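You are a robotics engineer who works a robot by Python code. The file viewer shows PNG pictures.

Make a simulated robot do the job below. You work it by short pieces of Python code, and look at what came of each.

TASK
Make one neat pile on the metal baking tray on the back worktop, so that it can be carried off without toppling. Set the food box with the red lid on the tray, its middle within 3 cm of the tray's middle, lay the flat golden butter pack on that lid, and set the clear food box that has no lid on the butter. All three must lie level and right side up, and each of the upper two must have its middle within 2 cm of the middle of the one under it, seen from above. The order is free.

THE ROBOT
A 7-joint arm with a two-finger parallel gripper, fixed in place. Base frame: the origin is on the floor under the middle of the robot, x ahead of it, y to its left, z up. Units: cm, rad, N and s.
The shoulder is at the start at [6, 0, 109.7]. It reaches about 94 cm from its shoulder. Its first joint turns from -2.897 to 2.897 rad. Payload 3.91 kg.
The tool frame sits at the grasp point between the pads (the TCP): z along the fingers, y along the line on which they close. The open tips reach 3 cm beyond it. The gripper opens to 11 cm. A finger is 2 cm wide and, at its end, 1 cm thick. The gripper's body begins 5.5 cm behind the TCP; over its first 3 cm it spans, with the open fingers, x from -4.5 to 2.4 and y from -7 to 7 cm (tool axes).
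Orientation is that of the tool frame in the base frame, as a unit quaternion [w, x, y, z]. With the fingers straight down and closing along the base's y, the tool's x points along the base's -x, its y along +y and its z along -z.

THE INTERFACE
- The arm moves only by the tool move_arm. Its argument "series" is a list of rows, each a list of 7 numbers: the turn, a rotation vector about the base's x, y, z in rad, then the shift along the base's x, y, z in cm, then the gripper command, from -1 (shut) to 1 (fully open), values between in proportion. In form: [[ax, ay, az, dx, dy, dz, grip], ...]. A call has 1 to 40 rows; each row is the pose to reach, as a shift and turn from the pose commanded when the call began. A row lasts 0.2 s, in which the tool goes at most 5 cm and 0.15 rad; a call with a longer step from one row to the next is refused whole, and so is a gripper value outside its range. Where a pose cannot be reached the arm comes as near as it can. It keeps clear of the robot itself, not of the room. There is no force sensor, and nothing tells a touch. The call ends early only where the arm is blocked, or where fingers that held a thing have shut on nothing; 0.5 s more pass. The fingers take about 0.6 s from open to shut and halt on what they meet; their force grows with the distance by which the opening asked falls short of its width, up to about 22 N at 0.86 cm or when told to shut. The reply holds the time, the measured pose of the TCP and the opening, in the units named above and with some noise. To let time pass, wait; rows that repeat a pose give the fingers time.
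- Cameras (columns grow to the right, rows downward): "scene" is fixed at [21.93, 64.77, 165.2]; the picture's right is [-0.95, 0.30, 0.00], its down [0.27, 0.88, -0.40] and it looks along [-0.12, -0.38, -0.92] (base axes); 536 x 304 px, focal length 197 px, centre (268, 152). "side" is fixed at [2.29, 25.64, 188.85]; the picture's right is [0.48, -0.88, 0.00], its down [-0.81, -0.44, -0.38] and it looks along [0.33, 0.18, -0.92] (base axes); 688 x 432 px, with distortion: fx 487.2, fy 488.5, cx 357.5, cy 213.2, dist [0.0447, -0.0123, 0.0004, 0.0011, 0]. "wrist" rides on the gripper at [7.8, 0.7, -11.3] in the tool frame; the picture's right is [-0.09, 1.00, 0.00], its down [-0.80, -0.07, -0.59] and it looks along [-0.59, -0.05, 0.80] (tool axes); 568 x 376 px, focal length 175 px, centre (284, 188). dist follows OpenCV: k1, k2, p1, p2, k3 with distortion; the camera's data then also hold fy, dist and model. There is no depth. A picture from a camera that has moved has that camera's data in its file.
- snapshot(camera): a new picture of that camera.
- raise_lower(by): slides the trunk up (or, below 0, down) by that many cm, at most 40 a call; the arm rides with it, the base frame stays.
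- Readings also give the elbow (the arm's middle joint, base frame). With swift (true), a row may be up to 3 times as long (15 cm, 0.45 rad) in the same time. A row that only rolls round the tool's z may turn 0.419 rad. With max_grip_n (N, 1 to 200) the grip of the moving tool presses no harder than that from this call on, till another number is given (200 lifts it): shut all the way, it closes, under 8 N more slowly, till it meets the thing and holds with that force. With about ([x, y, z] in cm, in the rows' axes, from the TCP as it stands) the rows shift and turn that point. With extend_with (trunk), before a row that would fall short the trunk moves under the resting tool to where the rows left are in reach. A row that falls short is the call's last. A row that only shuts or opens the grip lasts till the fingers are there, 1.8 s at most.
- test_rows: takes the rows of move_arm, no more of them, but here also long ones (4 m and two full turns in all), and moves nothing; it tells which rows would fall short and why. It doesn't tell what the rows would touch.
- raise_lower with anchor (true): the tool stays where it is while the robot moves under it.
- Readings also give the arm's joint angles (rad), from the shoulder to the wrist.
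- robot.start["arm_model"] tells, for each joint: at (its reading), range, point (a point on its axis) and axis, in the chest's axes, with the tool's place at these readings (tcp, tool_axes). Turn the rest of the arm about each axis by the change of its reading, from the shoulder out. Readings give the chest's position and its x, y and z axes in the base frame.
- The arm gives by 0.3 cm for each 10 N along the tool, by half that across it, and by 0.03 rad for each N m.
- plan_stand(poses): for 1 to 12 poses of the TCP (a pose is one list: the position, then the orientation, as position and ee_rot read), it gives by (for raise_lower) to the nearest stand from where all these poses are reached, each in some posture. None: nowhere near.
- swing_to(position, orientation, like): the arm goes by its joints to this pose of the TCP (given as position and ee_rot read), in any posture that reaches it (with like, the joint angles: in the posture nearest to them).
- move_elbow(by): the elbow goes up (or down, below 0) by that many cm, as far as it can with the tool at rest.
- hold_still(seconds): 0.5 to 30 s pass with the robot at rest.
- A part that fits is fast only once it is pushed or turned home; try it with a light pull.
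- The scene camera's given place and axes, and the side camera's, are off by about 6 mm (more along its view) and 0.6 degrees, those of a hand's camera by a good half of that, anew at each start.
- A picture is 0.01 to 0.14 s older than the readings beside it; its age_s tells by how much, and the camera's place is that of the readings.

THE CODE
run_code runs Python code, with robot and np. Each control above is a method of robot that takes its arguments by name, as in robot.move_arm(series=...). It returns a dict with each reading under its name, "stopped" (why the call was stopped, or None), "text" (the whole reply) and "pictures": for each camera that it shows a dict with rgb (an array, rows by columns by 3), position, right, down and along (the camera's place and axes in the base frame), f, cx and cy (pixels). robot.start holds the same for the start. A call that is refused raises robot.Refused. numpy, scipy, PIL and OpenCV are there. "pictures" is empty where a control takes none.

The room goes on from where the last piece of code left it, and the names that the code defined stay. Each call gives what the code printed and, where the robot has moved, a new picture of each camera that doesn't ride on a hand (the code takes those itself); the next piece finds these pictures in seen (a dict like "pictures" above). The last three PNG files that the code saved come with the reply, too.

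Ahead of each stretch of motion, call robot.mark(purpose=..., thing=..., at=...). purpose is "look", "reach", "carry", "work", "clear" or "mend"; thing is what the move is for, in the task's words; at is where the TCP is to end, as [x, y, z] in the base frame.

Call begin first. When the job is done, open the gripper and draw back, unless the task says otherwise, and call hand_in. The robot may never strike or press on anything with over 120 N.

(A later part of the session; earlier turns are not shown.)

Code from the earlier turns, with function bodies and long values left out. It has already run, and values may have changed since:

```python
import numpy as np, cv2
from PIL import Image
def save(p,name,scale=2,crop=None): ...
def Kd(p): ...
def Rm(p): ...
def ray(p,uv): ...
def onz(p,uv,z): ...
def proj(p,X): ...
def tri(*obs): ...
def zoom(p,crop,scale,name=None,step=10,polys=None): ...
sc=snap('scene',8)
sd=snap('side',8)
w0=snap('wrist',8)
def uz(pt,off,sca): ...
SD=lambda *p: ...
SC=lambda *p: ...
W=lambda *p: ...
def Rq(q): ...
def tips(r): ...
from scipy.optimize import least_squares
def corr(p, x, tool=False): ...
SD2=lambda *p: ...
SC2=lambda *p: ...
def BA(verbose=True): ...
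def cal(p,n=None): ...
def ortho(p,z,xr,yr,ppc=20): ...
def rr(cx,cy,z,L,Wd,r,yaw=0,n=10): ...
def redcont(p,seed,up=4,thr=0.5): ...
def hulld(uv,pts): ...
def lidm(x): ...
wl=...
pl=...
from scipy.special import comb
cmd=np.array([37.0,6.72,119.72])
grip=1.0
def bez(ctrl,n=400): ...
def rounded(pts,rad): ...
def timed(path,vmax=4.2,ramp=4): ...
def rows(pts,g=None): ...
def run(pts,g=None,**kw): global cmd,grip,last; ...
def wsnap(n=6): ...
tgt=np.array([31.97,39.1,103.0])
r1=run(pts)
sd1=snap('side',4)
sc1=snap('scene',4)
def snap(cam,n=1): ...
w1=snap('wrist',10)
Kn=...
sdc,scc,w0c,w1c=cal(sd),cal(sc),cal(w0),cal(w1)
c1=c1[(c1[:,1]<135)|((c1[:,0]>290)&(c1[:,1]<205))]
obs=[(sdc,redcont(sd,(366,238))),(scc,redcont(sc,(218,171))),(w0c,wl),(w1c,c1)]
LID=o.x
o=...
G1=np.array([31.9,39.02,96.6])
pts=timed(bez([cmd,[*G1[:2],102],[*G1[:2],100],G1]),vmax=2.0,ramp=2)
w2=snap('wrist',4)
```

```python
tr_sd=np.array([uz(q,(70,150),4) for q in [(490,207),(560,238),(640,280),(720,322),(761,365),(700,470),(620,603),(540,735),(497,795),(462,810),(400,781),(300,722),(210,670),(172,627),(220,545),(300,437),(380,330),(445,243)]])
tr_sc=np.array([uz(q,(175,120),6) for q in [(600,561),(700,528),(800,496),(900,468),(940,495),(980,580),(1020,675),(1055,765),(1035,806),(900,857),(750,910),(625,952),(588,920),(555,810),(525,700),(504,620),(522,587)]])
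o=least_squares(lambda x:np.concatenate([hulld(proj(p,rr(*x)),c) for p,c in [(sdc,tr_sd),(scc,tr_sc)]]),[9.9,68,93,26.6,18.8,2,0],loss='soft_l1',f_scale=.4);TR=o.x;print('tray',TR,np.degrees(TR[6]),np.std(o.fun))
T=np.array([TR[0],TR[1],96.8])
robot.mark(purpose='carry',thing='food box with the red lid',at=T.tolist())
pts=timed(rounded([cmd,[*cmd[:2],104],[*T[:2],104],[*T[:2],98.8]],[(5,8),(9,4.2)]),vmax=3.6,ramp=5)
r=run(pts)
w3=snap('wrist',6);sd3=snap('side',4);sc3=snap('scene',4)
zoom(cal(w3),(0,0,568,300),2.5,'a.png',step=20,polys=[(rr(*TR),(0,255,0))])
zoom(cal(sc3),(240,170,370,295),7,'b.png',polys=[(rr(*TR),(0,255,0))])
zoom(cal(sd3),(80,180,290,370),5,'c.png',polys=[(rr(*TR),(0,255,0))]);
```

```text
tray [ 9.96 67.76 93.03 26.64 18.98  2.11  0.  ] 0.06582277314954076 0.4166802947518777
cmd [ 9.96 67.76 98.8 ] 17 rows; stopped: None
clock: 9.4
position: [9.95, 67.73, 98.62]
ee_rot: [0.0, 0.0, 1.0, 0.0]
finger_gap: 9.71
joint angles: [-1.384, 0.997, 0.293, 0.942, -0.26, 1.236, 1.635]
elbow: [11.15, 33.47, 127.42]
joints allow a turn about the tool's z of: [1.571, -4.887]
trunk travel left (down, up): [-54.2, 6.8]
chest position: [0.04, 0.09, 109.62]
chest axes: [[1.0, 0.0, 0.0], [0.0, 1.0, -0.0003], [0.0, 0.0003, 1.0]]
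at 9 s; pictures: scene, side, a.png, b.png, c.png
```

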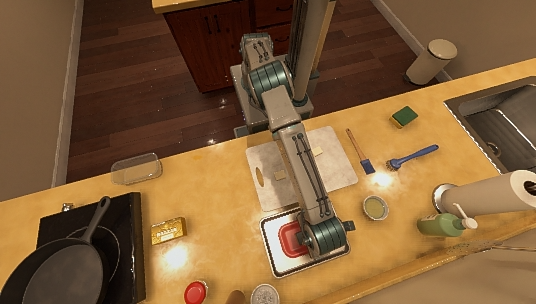

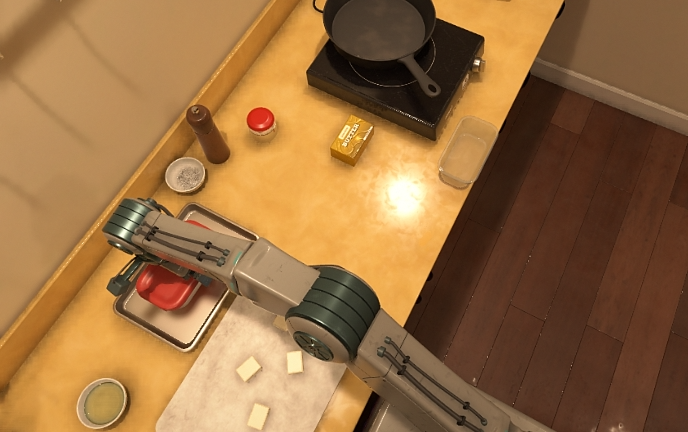

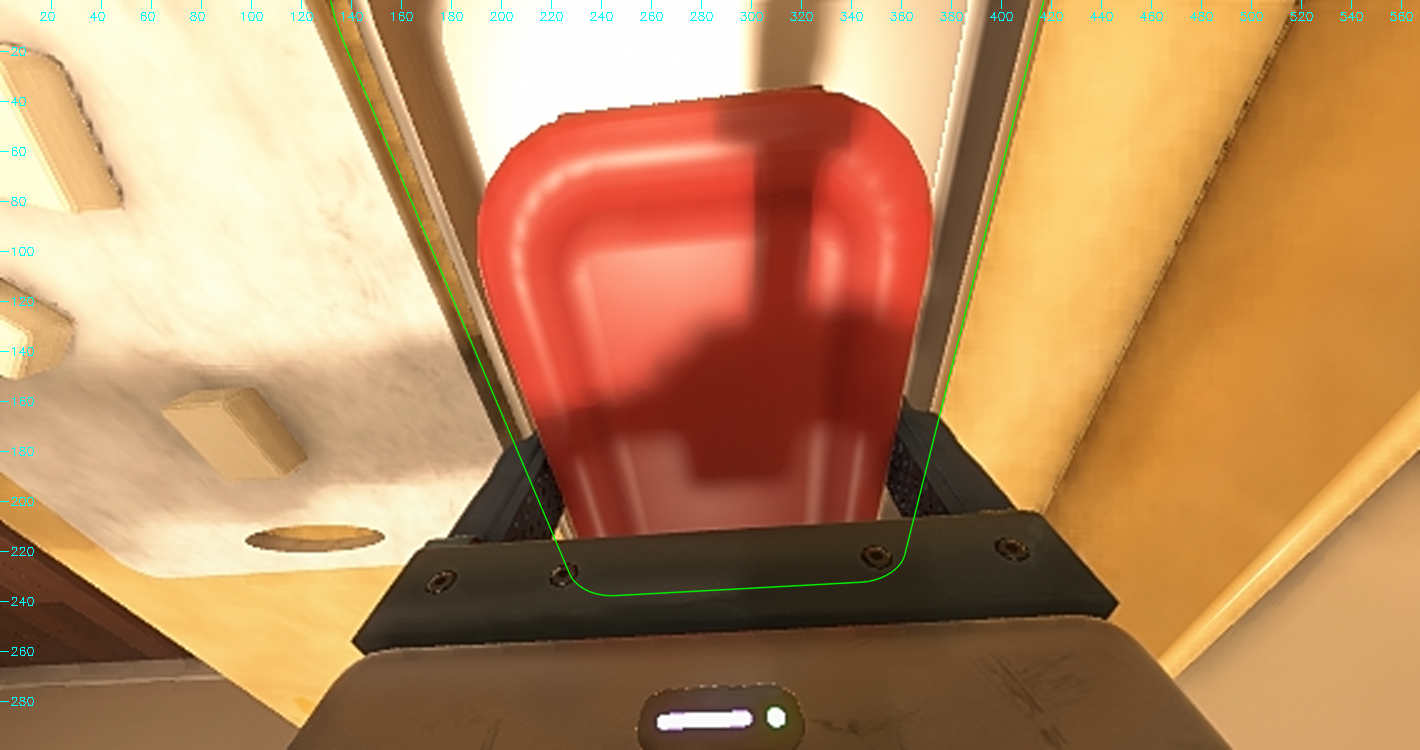

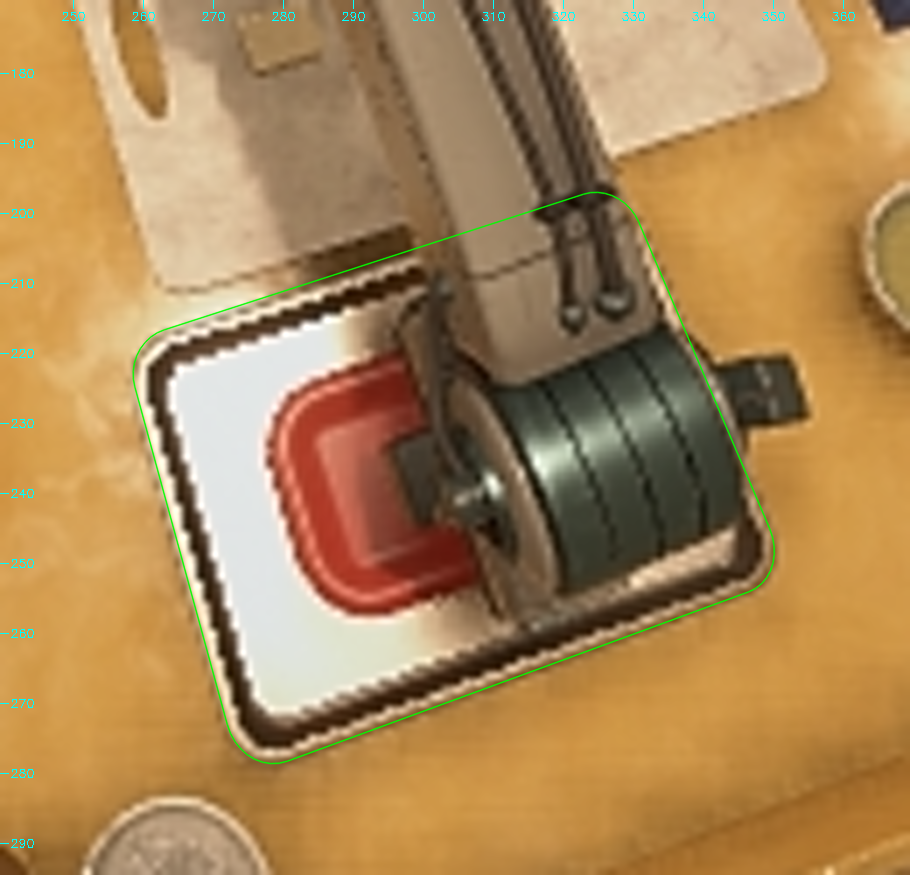

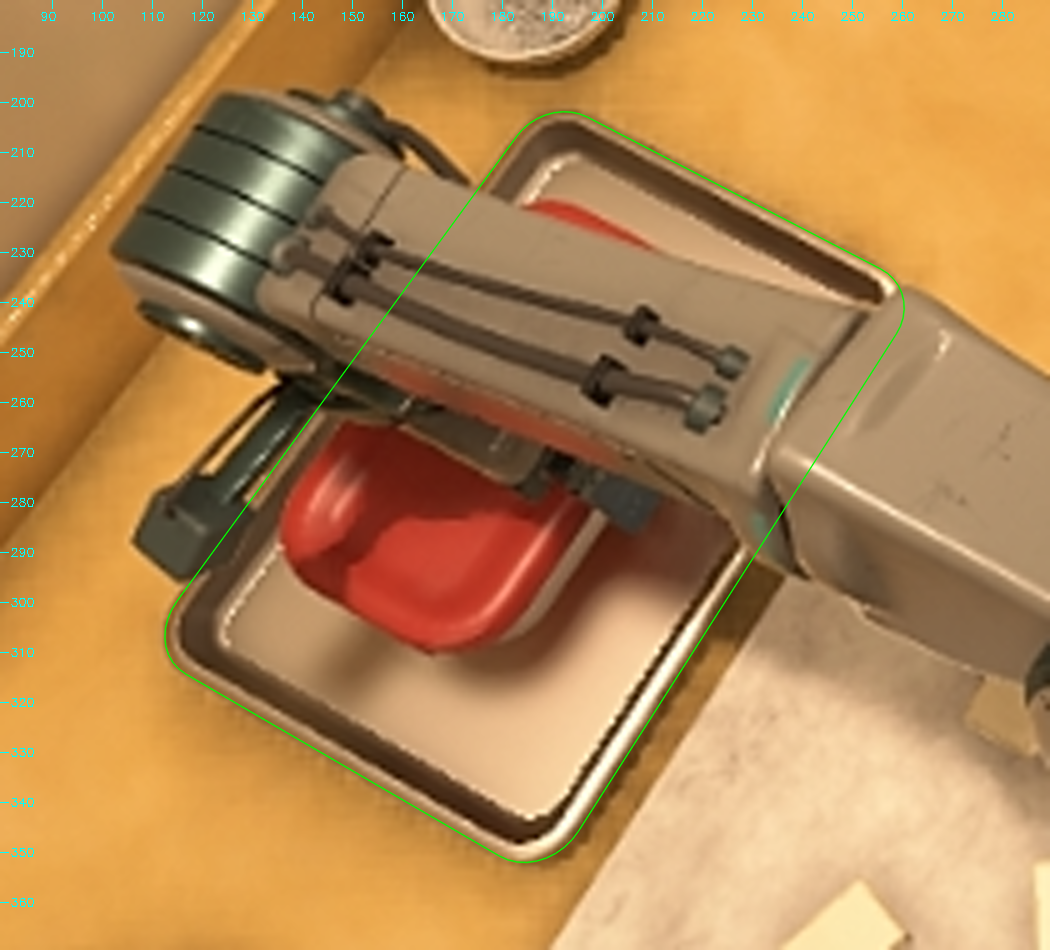

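```python
T=np.array([9.96,68.05,96.8])
robot.mark(purpose='carry',thing='food box with the red lid',at=T.tolist())
r=run(timed(bez([cmd,[*T[:2],97.8],T]),vmax=0.8,ramp=2))
w4=snap('wrist',6);sd4=snap('side',4)
a=zoom(w3,(150,0,420,230),3,step=20);b=zoom(w4,(150,0,420,230),3,step=20)
Image.fromarray(np.hstack([a,b])).save('a.png')
zoom(cal(sd4),(100,240,240,360),8,'c.png');
def lidfit(w,seed=(280,110),x0=None):
    c=redcont(w,seed,thr=.48); c=c[c[:,1]<150]
    wc=cal(w)
    o=least_squares(lambda x:hulld(proj(wc,lidm(np.r_[x[:3],LID[3:6],x[3],LID[7]])),c),x0,loss='soft_l1',f_scale=.4)
    return o.x,o.x[:3]-w['position'],np.std(o.fun)
print(lidfit(w2,x0=[32,39,97.6,0]));print(lidfit(w3,x0=[10,68,99.6,0]));print(lidfit(w4,x0=[10,68,97.6,0]))
```

```text
cmd [ 9.96 68.05 96.8 ] 5 rows; stopped: None
clock: 10.5
position: [9.94, 68.01, 97.0]
ee_rot: [0.0, 0.0, 1.0, 0.0]
finger_gap: 9.71
joint angles: [-1.389, 1.023, 0.288, 0.937, -0.262, 1.213, 1.635]
elbow: [11.16, 33.97, 126.46]
joints allow a turn about the tool's z of: [1.571, -4.887]
trunk travel left (down, up): [-54.2, 6.8]
chest position: [0.03, 0.06, 109.63]
chest axes: [[1.0, 0.0001, 0.0001], [-0.0001, 1.0, 0.0], [-0.0001, 0.0, 1.0]]
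(array([31.95, 39.08, 97.85, -0.01]), array([  7.89,  -0.67, -10.19]), np.float64(0.5052986003739087))
(array([ 9.97, 67.8 , 99.68,  0.  ]), array([  7.9 ,  -0.64, -10.17]), np.float64(0.4947344905199153))
(array([ 9.88, 67.9 , 98.09,  0.  ]), array([  7.9 ,  -0.61, -10.19]), np.float64(0.38147687652652335))
at 11 s; pictures: scene, side, a.png, c.png
```

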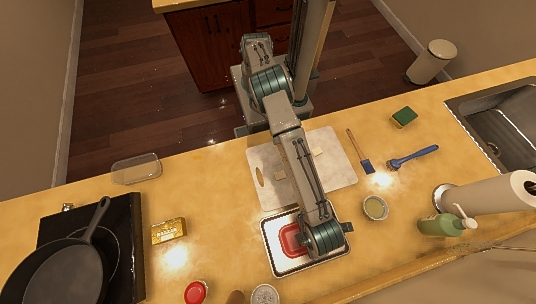

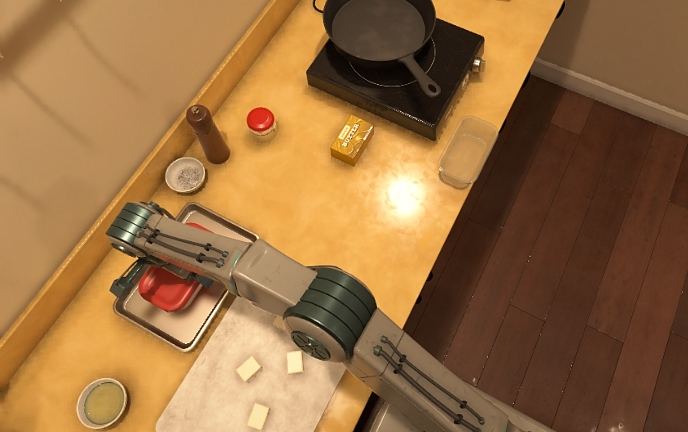

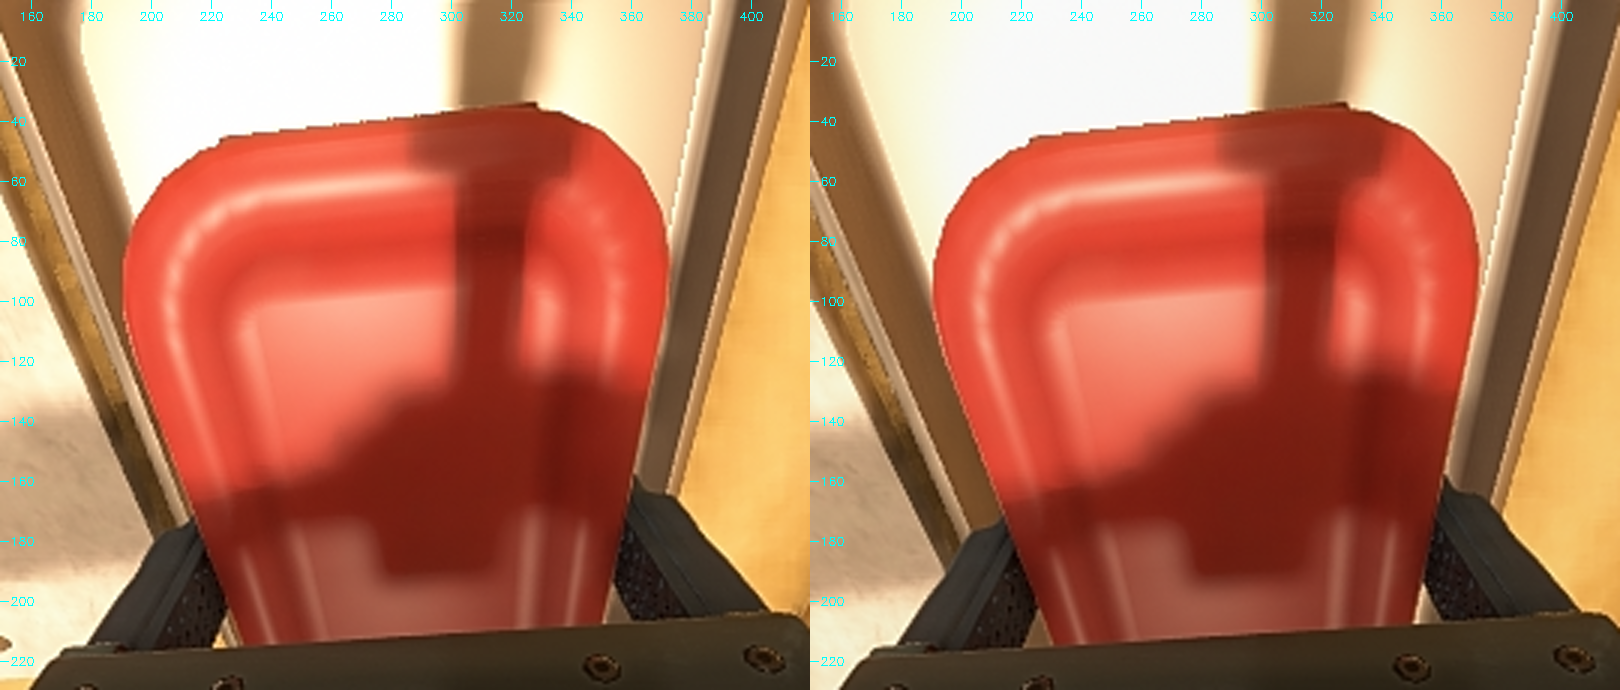

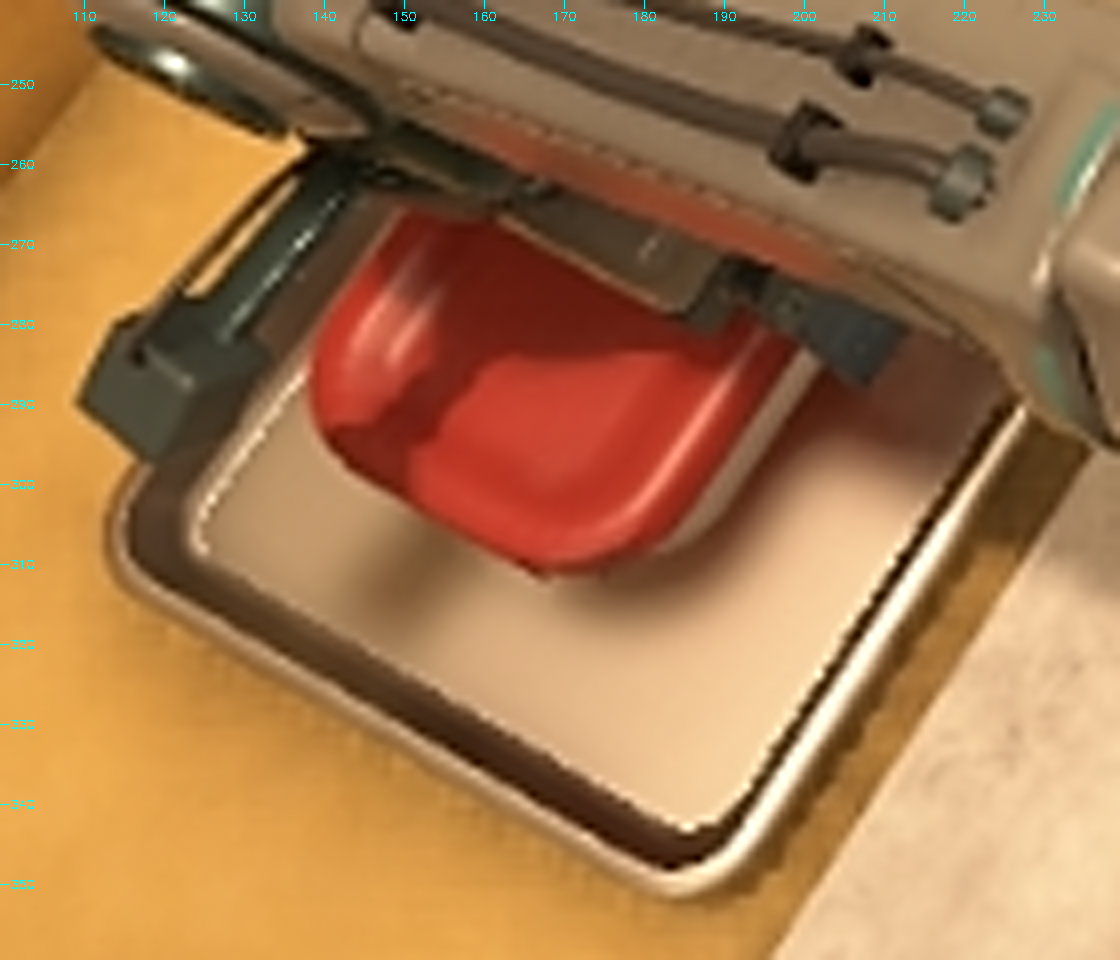

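```python
robot.mark(purpose='clear',thing='food box with the red lid',at=[T[0],T[1],102.5])
up=timed(np.array([cmd,[*T[:2],102.5]]),vmax=2.6,ramp=1.5)
r=run(np.r_[[cmd],up],g=1)
G2=np.array([52.57,53.2,95.4])
robot.mark(purpose='reach',thing='flat golden butter pack',at=G2.tolist())
pts=timed(rounded([cmd,[T[0]+3,T[1]-1,105],[*G2[:2],105],[*G2[:2],100.3]],[(3.5,6),(9,4.2)]),vmax=4.4,ramp=3.5)
print(robot.test_rows(series=rows(pts))['text'])
r5=run(pts)
w5=snap('wrist',6);sd5=snap('side',6);sc5=snap('scene',6)
pb=[(rr(52.57,53.2,z,9.85,5.95,.05),(0,255,0)) for z in (90.92,94.7)]
zoom(cal(w5),(180,50,400,230),5,'a.png',step=20,polys=pb+tips(r5))
pt=[(rr(*TR),(0,255,0)),(rr(9.93,67.95,97.7,*LID[3:6]),(0,255,0))]
zoom(cal(sc5),(240,170,370,295),7,'b.png',polys=pt)
zoom(cal(sd5),(80,180,290,370),5,'c.png',polys=pt);
```

```text
cmd [  9.96  68.05 102.5 ] 5 rows; stopped: None
clock: 12.1
position: [9.97, 68.05, 102.49]
ee_rot: [0.0, 0.0, 1.0, 0.0]
finger_gap: 11.01
joint angles: [-1.396, 0.981, 0.291, 0.857, -0.248, 1.332, 1.621]
elbow: [10.65, 33.37, 127.74]
joints allow a turn about the tool's z of: [1.571, -4.887]
trunk travel left (down, up): [-54.2, 6.8]
chest position: [0.04, 0.08, 109.62]
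chest axes: [[1.0, 0.0, 0.0], [0.0, 1.0, -0.0003], [0.0, 0.0003, 1.0]]
every row is in reach
cmd [ 52.57  53.2  100.3 ] 14 rows; stopped: None
clock: 15.4
position: [52.49, 53.26, 100.39]
ee_rot: [0.0, 0.0, 1.0, 0.0]
finger_gap: 11.01
joint angles: [-0.773, 1.11, 0.265, 0.654, -0.243, 1.398, 0.935]
elbow: [30.74, 25.77, 123.67]
joints allow a turn about the tool's z of: [2.269, -4.014]
trunk travel left (down, up): [-54.2, 6.8]
chest position: [0.0, -0.11, 109.79]
chest axes: [[1.0, 0.0, 0.0], [0.0, 1.0, -0.0002], [0.0, 0.0002, 1.0]]
at 15 s; pictures: scene, side, a.png, b.png, c.png
```

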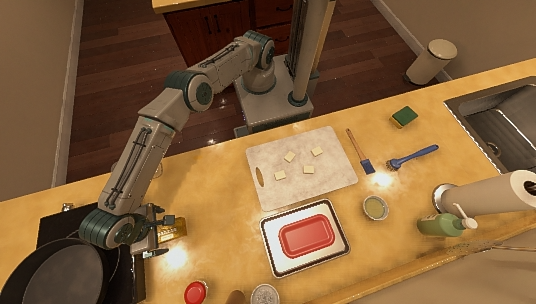

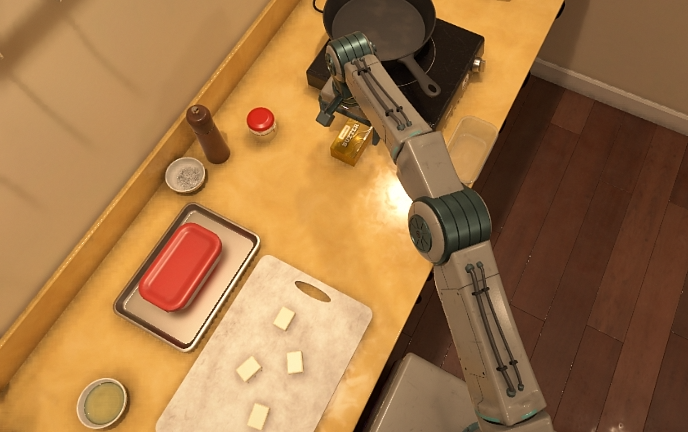

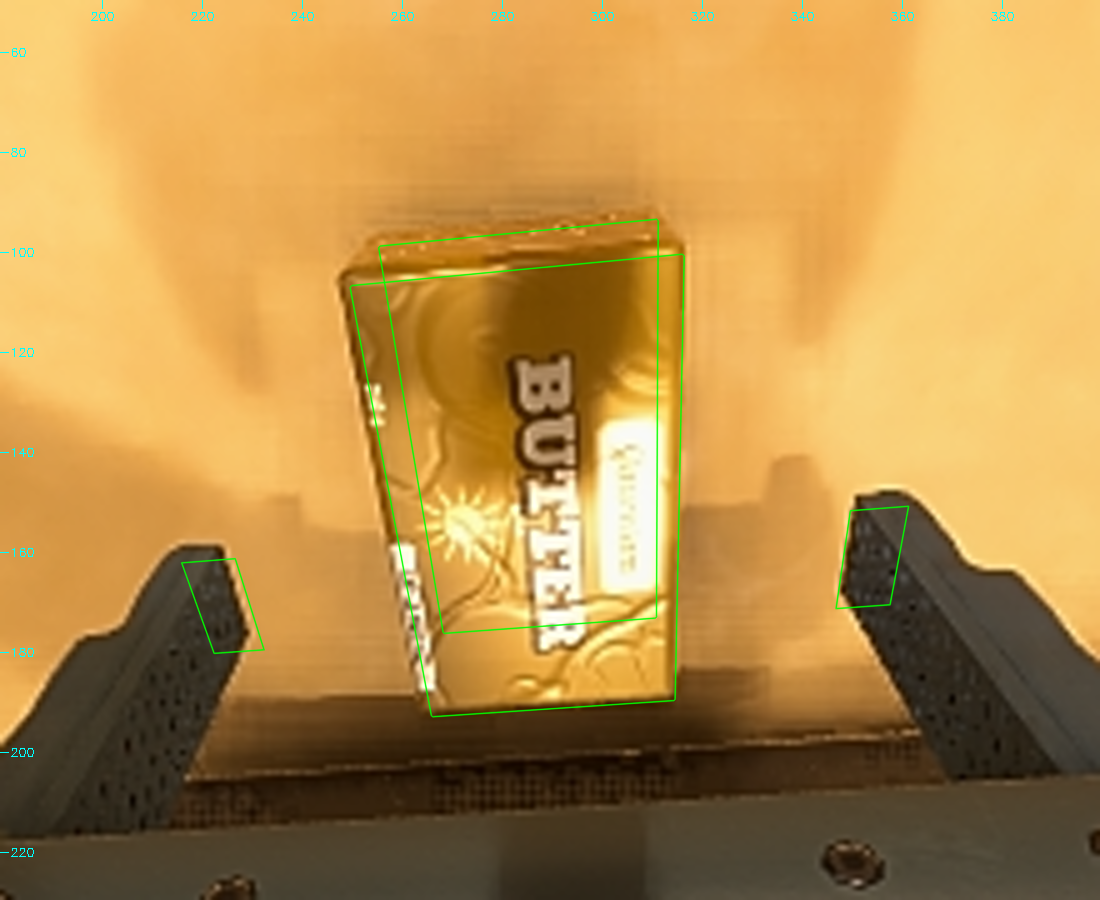

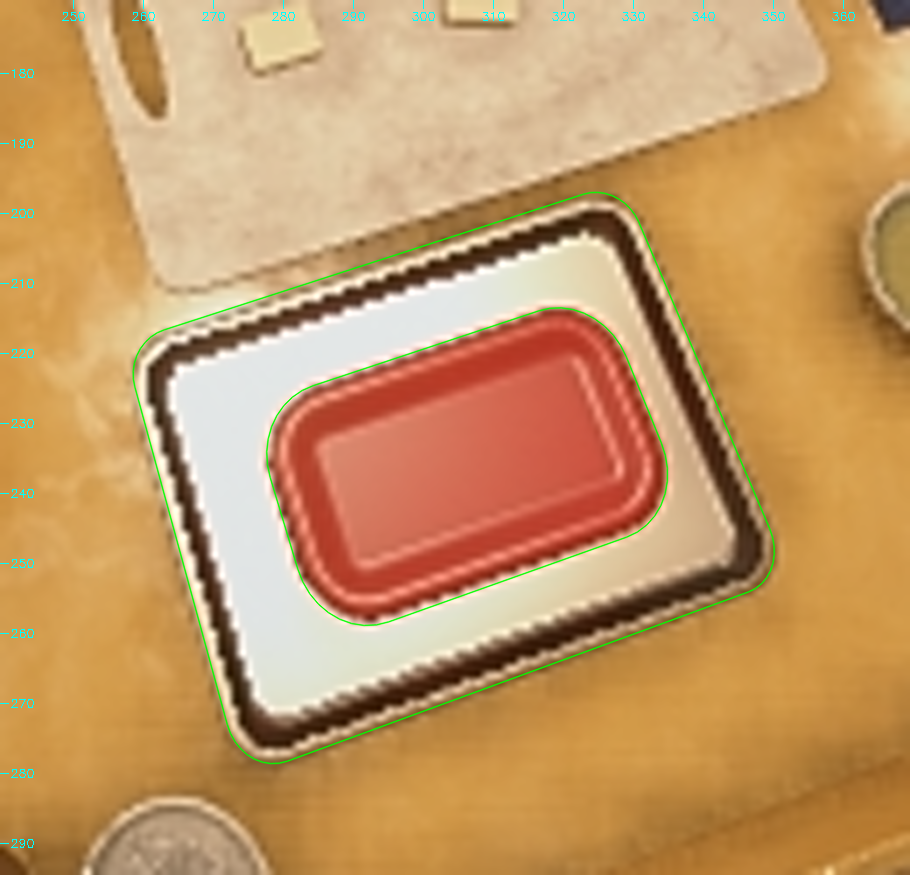

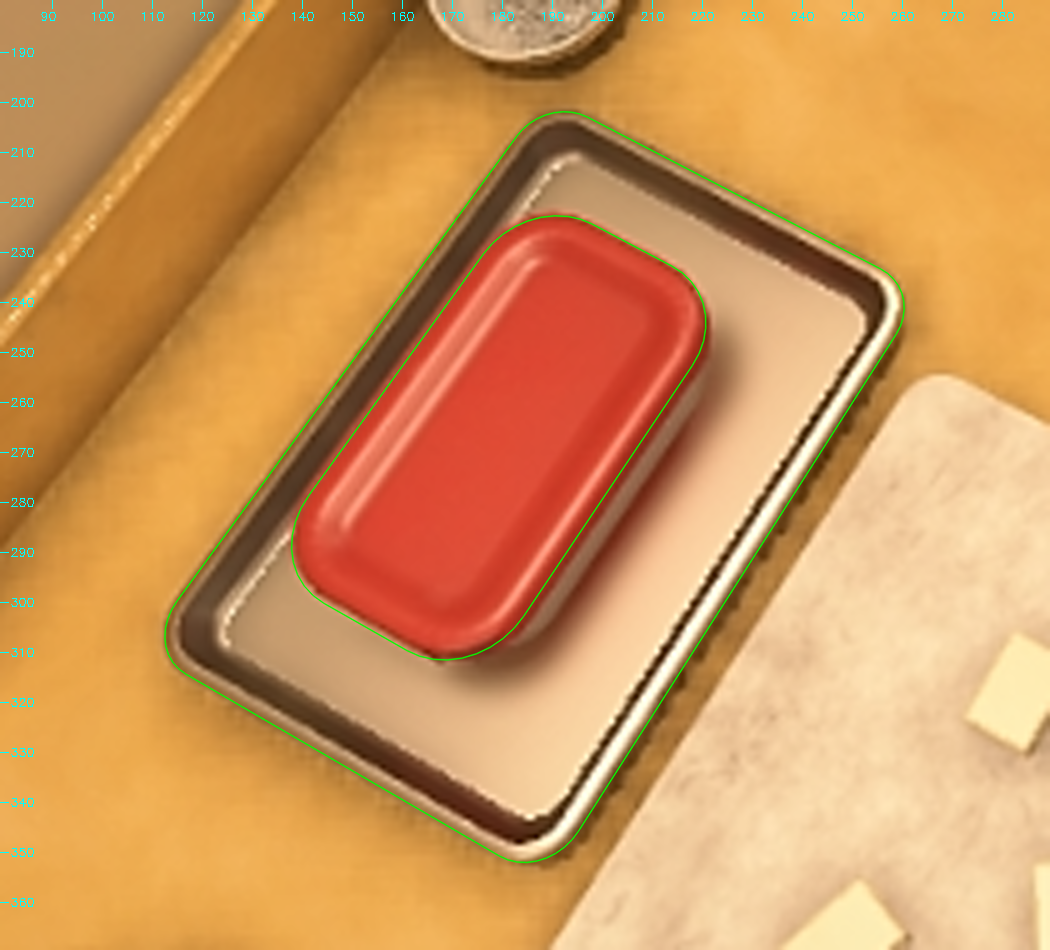

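```python
G2=np.array([52.55,53.17,95.4])
robot.mark(purpose='reach',thing='flat golden butter pack',at=G2.tolist())
pts=timed(np.array([cmd,G2]),vmax=2.0,ramp=2)
r6=run(np.r_[pts,[G2]],g=list(np.linspace(1,0.5,len(pts)+1)[1:])+[-1],max_grip_n=11)
w6=snap('wrist',6);sd6=snap('side',4);sc6=snap('scene',4)
zoom(cal(w6),(180,30,400,230),5,'a.png',step=20,polys=pb+tips(r6))
zoom(cal(sc6),(110,190,210,280),8,'b.png');
```

```text
cmd [52.55 53.17 95.4 ] 6 rows; stopped: None
clock: 18.4
position: [52.51, 53.19, 95.56]
ee_rot: [0.001, 0.0, 1.0, 0.001]
finger_gap: 6.17
joint angles: [-0.764, 1.143, 0.257, 0.733, -0.244, 1.285, 0.942]
elbow: [31.36, 25.59, 122.26]
joints allow a turn about the tool's z of: [2.269, -4.189]
trunk travel left (down, up): [-54.2, 6.8]
chest position: [0.02, -0.09, 109.79]
chest axes: [[1.0, 0.0, -0.0002], [0.0, 1.0, -0.0004], [0.0002, 0.0004, 1.0]]
at 18 s; pictures: scene, side, a.png, b.png
```

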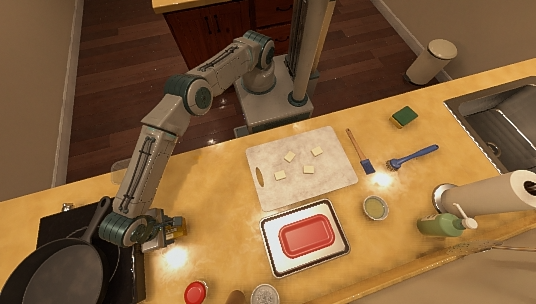

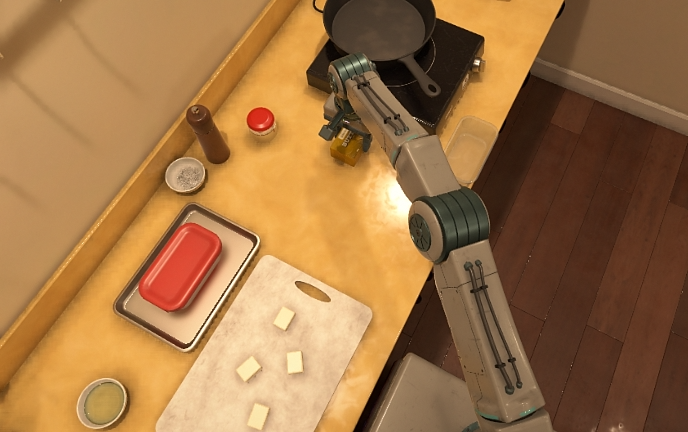

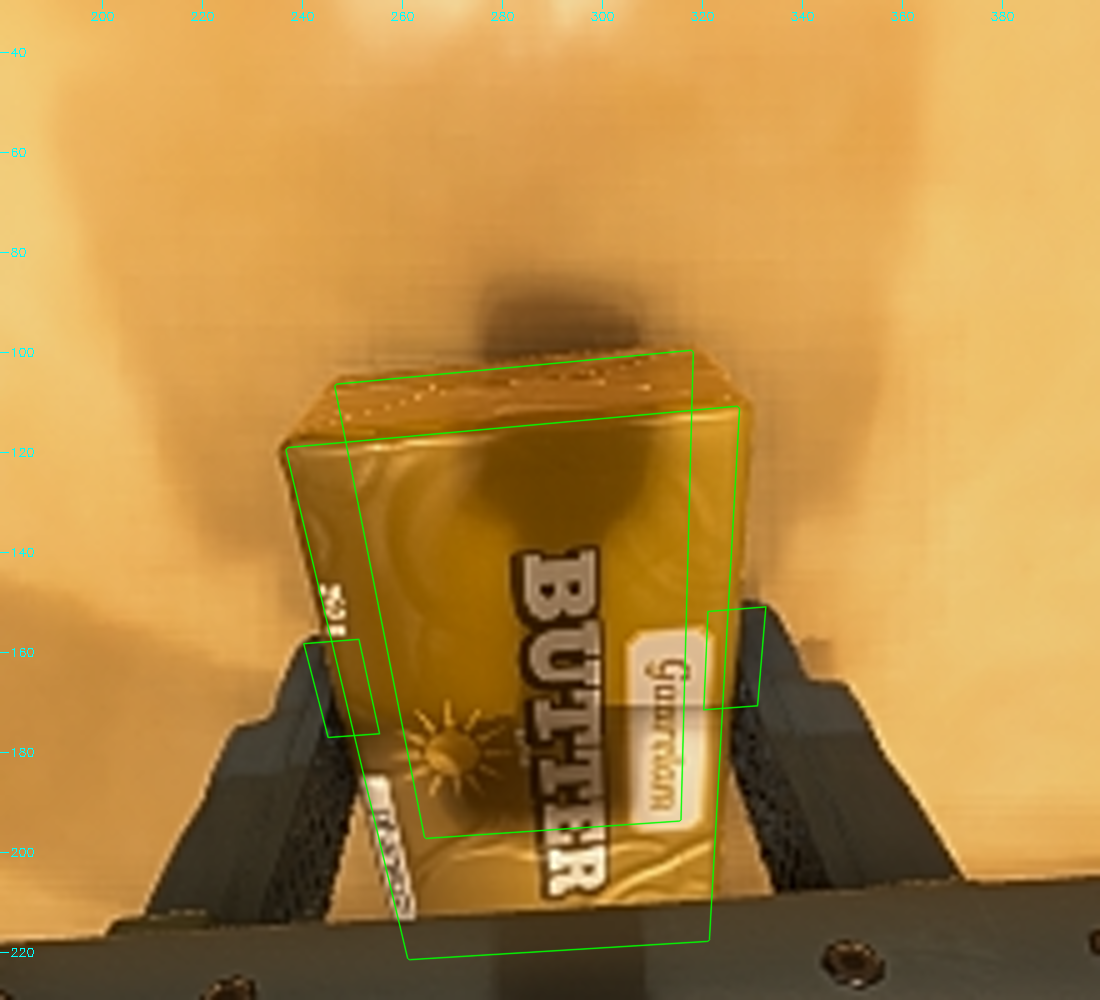

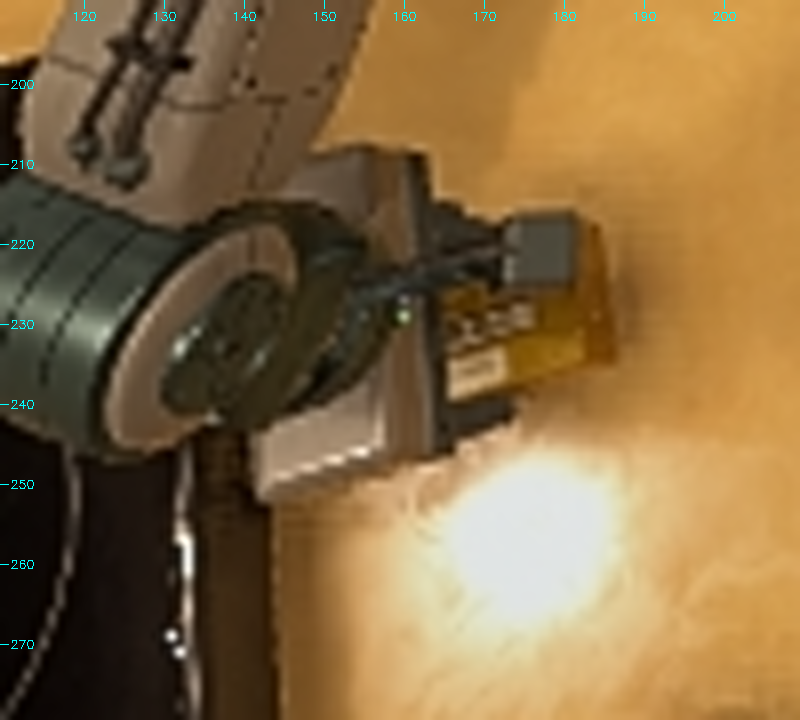

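```python
T2=np.array([9.96,68.03,101.9])
robot.mark(purpose='carry',thing='flat golden butter pack',at=T2.tolist())
pts=timed(rounded([cmd,[*cmd[:2],103.5],[*T2[:2],108.3],[*T2[:2],103.7]],[(6,9),(9,3.8)]),vmax=3.8,ramp=5)
print(robot.test_rows(series=rows(pts))['text'])
r7=run(pts)
w7=snap('wrist',6);sd7=snap('side',4);sc7=snap('scene',4)
a=zoom(w6,(190,30,390,230),4,step=20);b=zoom(cal(w7),(190,30,390,230),4,step=20,polys=pt[1:])
Image.fromarray(np.hstack([a,b])).save('a.png')
zoom(cal(sd7),(100,220,240,340),8,'c.png')
print(lidfit(w7,seed=(280,70),x0=[10,68,98,0]))
```

```text
every row is in reach
cmd [  9.96  68.03 103.7 ] 19 rows; stopped: None
clock: 22.7
position: [9.98, 67.94, 103.76]
ee_rot: [0.001, 0.0, 1.0, 0.001]
finger_gap: 6.17
joint angles: [-1.398, 0.965, 0.283, 0.852, -0.239, 1.349, 1.616]
elbow: [10.7, 33.05, 128.15]
joints allow a turn about the tool's z of: [1.571, -4.887]
trunk travel left (down, up): [-54.2, 6.8]
chest position: [-0.04, 0.04, 109.55]
chest axes: [[1.0, -0.0001, 0.0], [0.0001, 1.0, -0.0005], [0.0, 0.0005, 1.0]]
(array([10.27, 67.84, 97.06, -0.07]), array([  8.16,  -0.73, -18.1 ]), np.float64(11.607605598928142))
at 23 s; pictures: scene, side, a.png, c.png
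```

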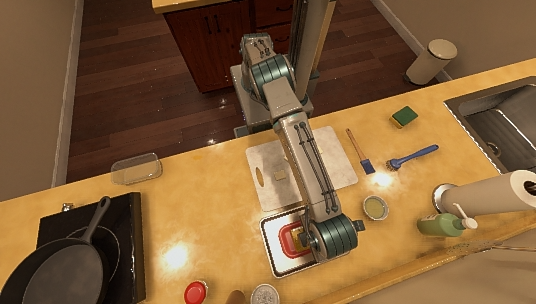

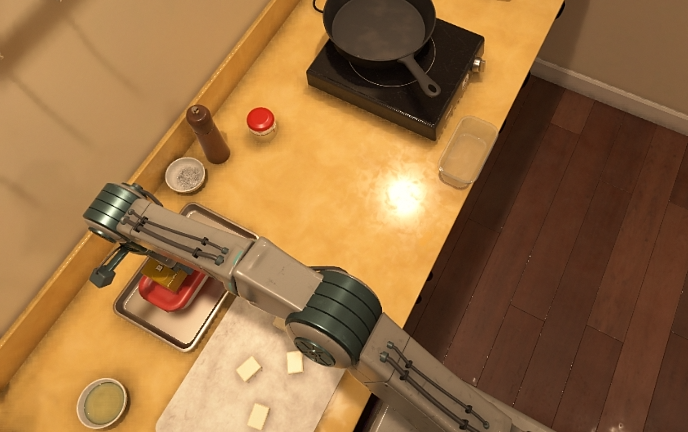

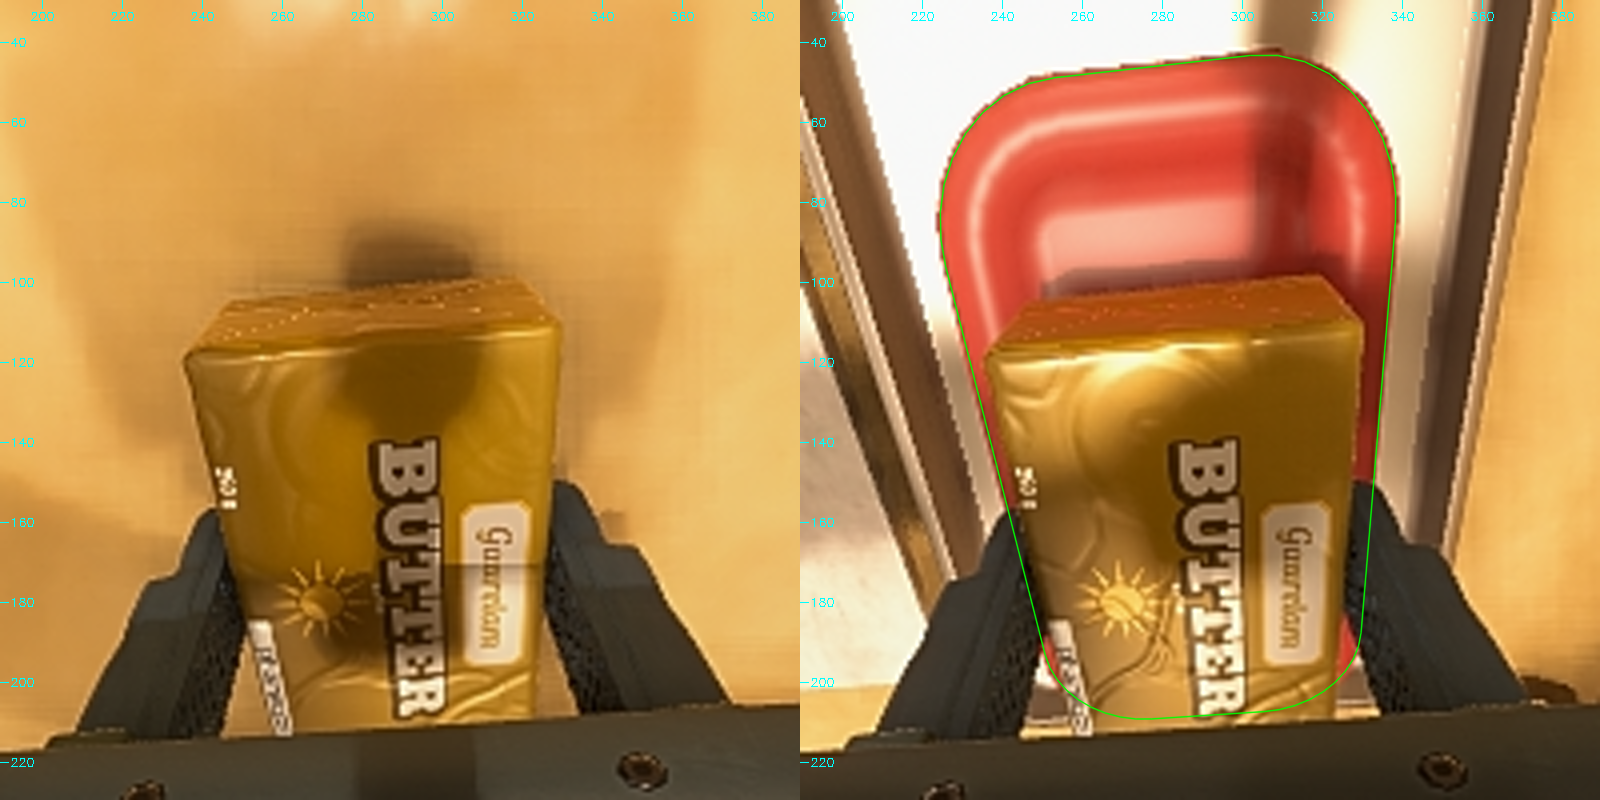

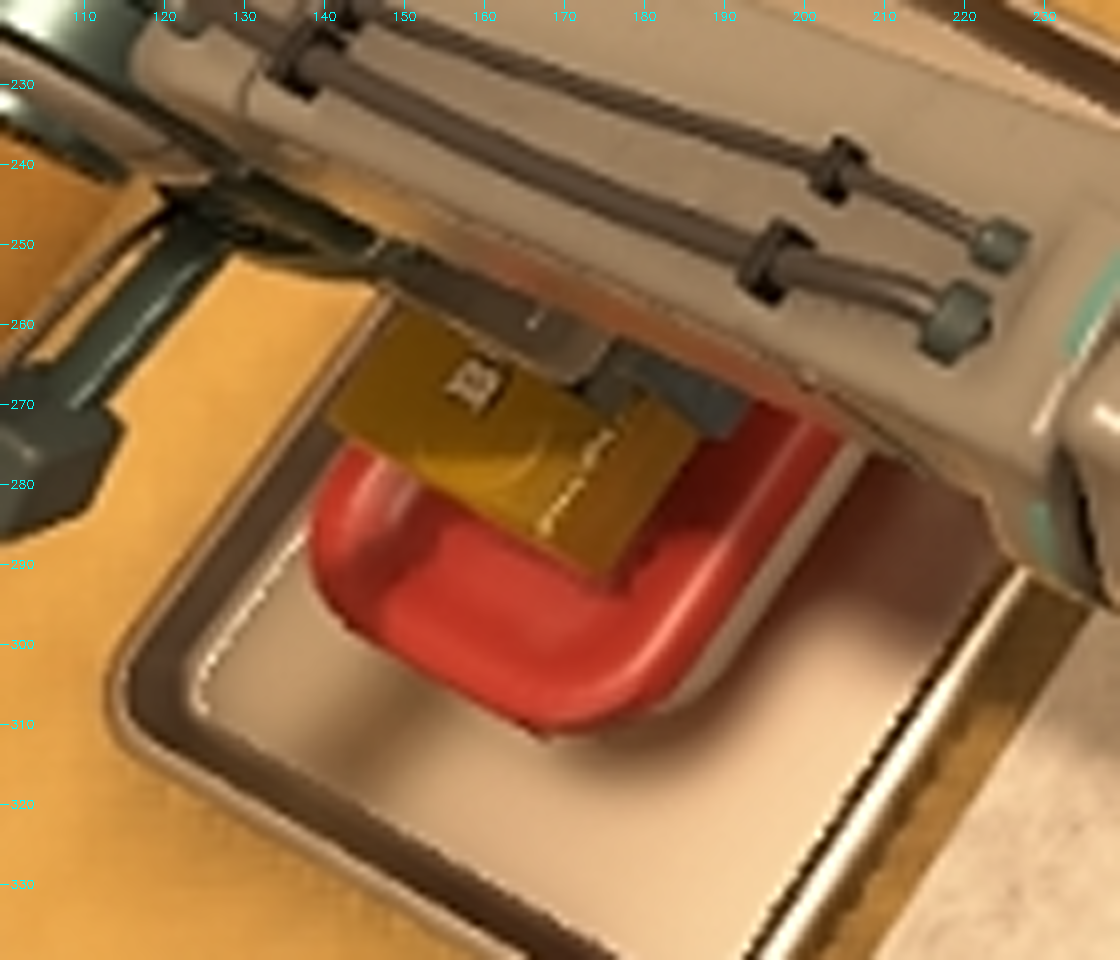

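```python
print(tri((cal(w4),(234,102)),(cal(w7),(249.5,84.5))))
print(tri((cal(w4),(280,98)),(cal(w7),(280.5,81))))
print(tri((cal(w2),(280,96.5)),(cal(w1),(280,83))))
print(tri((cal(w2),(280,82)),(cal(w1),(280,72))))
for q in [(317,437),(578,353),(625,478),(362,571)]: print(onz(cal(sc5),uz(q,(240,170),7),97.4))
```

```text
(array([ 3.78, 65.15, 96.93]), [0.03, 0.03])
(array([ 3.62, 67.96, 98.23]), [0.01, 0.01])
(array([25.42, 39.23, 99.34]), [0.0, 0.0])
(array([ 24.62,  39.37, 102.07]), [0.0, 0.0])
[15.95 65.12 97.4 ]
[ 3.3  65.27 97.4 ]
[ 3.4  70.76 97.4 ]
[15.84 70.79 97.4 ]
at 23 s; pictures: none, as the robot has not moved
```

```python
T2=np.array([9.93,68.03,101.8])
robot.mark(purpose='carry',thing='flat golden butter pack',at=T2.tolist())
r8=run(timed(np.array([cmd,T2]),vmax=0.8,ramp=2))
w8=snap('wrist',6);sd8=snap('side',4)
a=zoom(w7,(190,30,390,230),4,step=20);b=zoom(cal(w8),(190,30,390,230),4,step=20,polys=pt[1:])
Image.fromarray(np.hstack([a,b])).save('a.png')
zoom(cal(sd8),(100,220,240,340),8,'c.png');
```

```text
cmd [  9.93  68.03 101.8 ] 4 rows; stopped: None
clock: 23.6
position: [10.01, 67.94, 102.22]
ee_rot: [0.001, 0.0, 1.0, 0.002]
finger_gap: 6.17
joint angles: [-1.398, 0.974, 0.279, 0.878, -0.241, 1.314, 1.62]
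elbow: [10.97, 33.4, 128.05]
joints allow a turn about the tool's z of: [1.571, -4.887]
trunk travel left (down, up): [-54.2, 6.8]
chest position: [-0.09, 0.19, 109.62]
chest axes: [[1.0, 0.0001, 0.0002], [-0.0001, 1.0, 0.0], [-0.0002, 0.0, 1.0]]
at 24 s; pictures: scene, side, a.png, c.png
```

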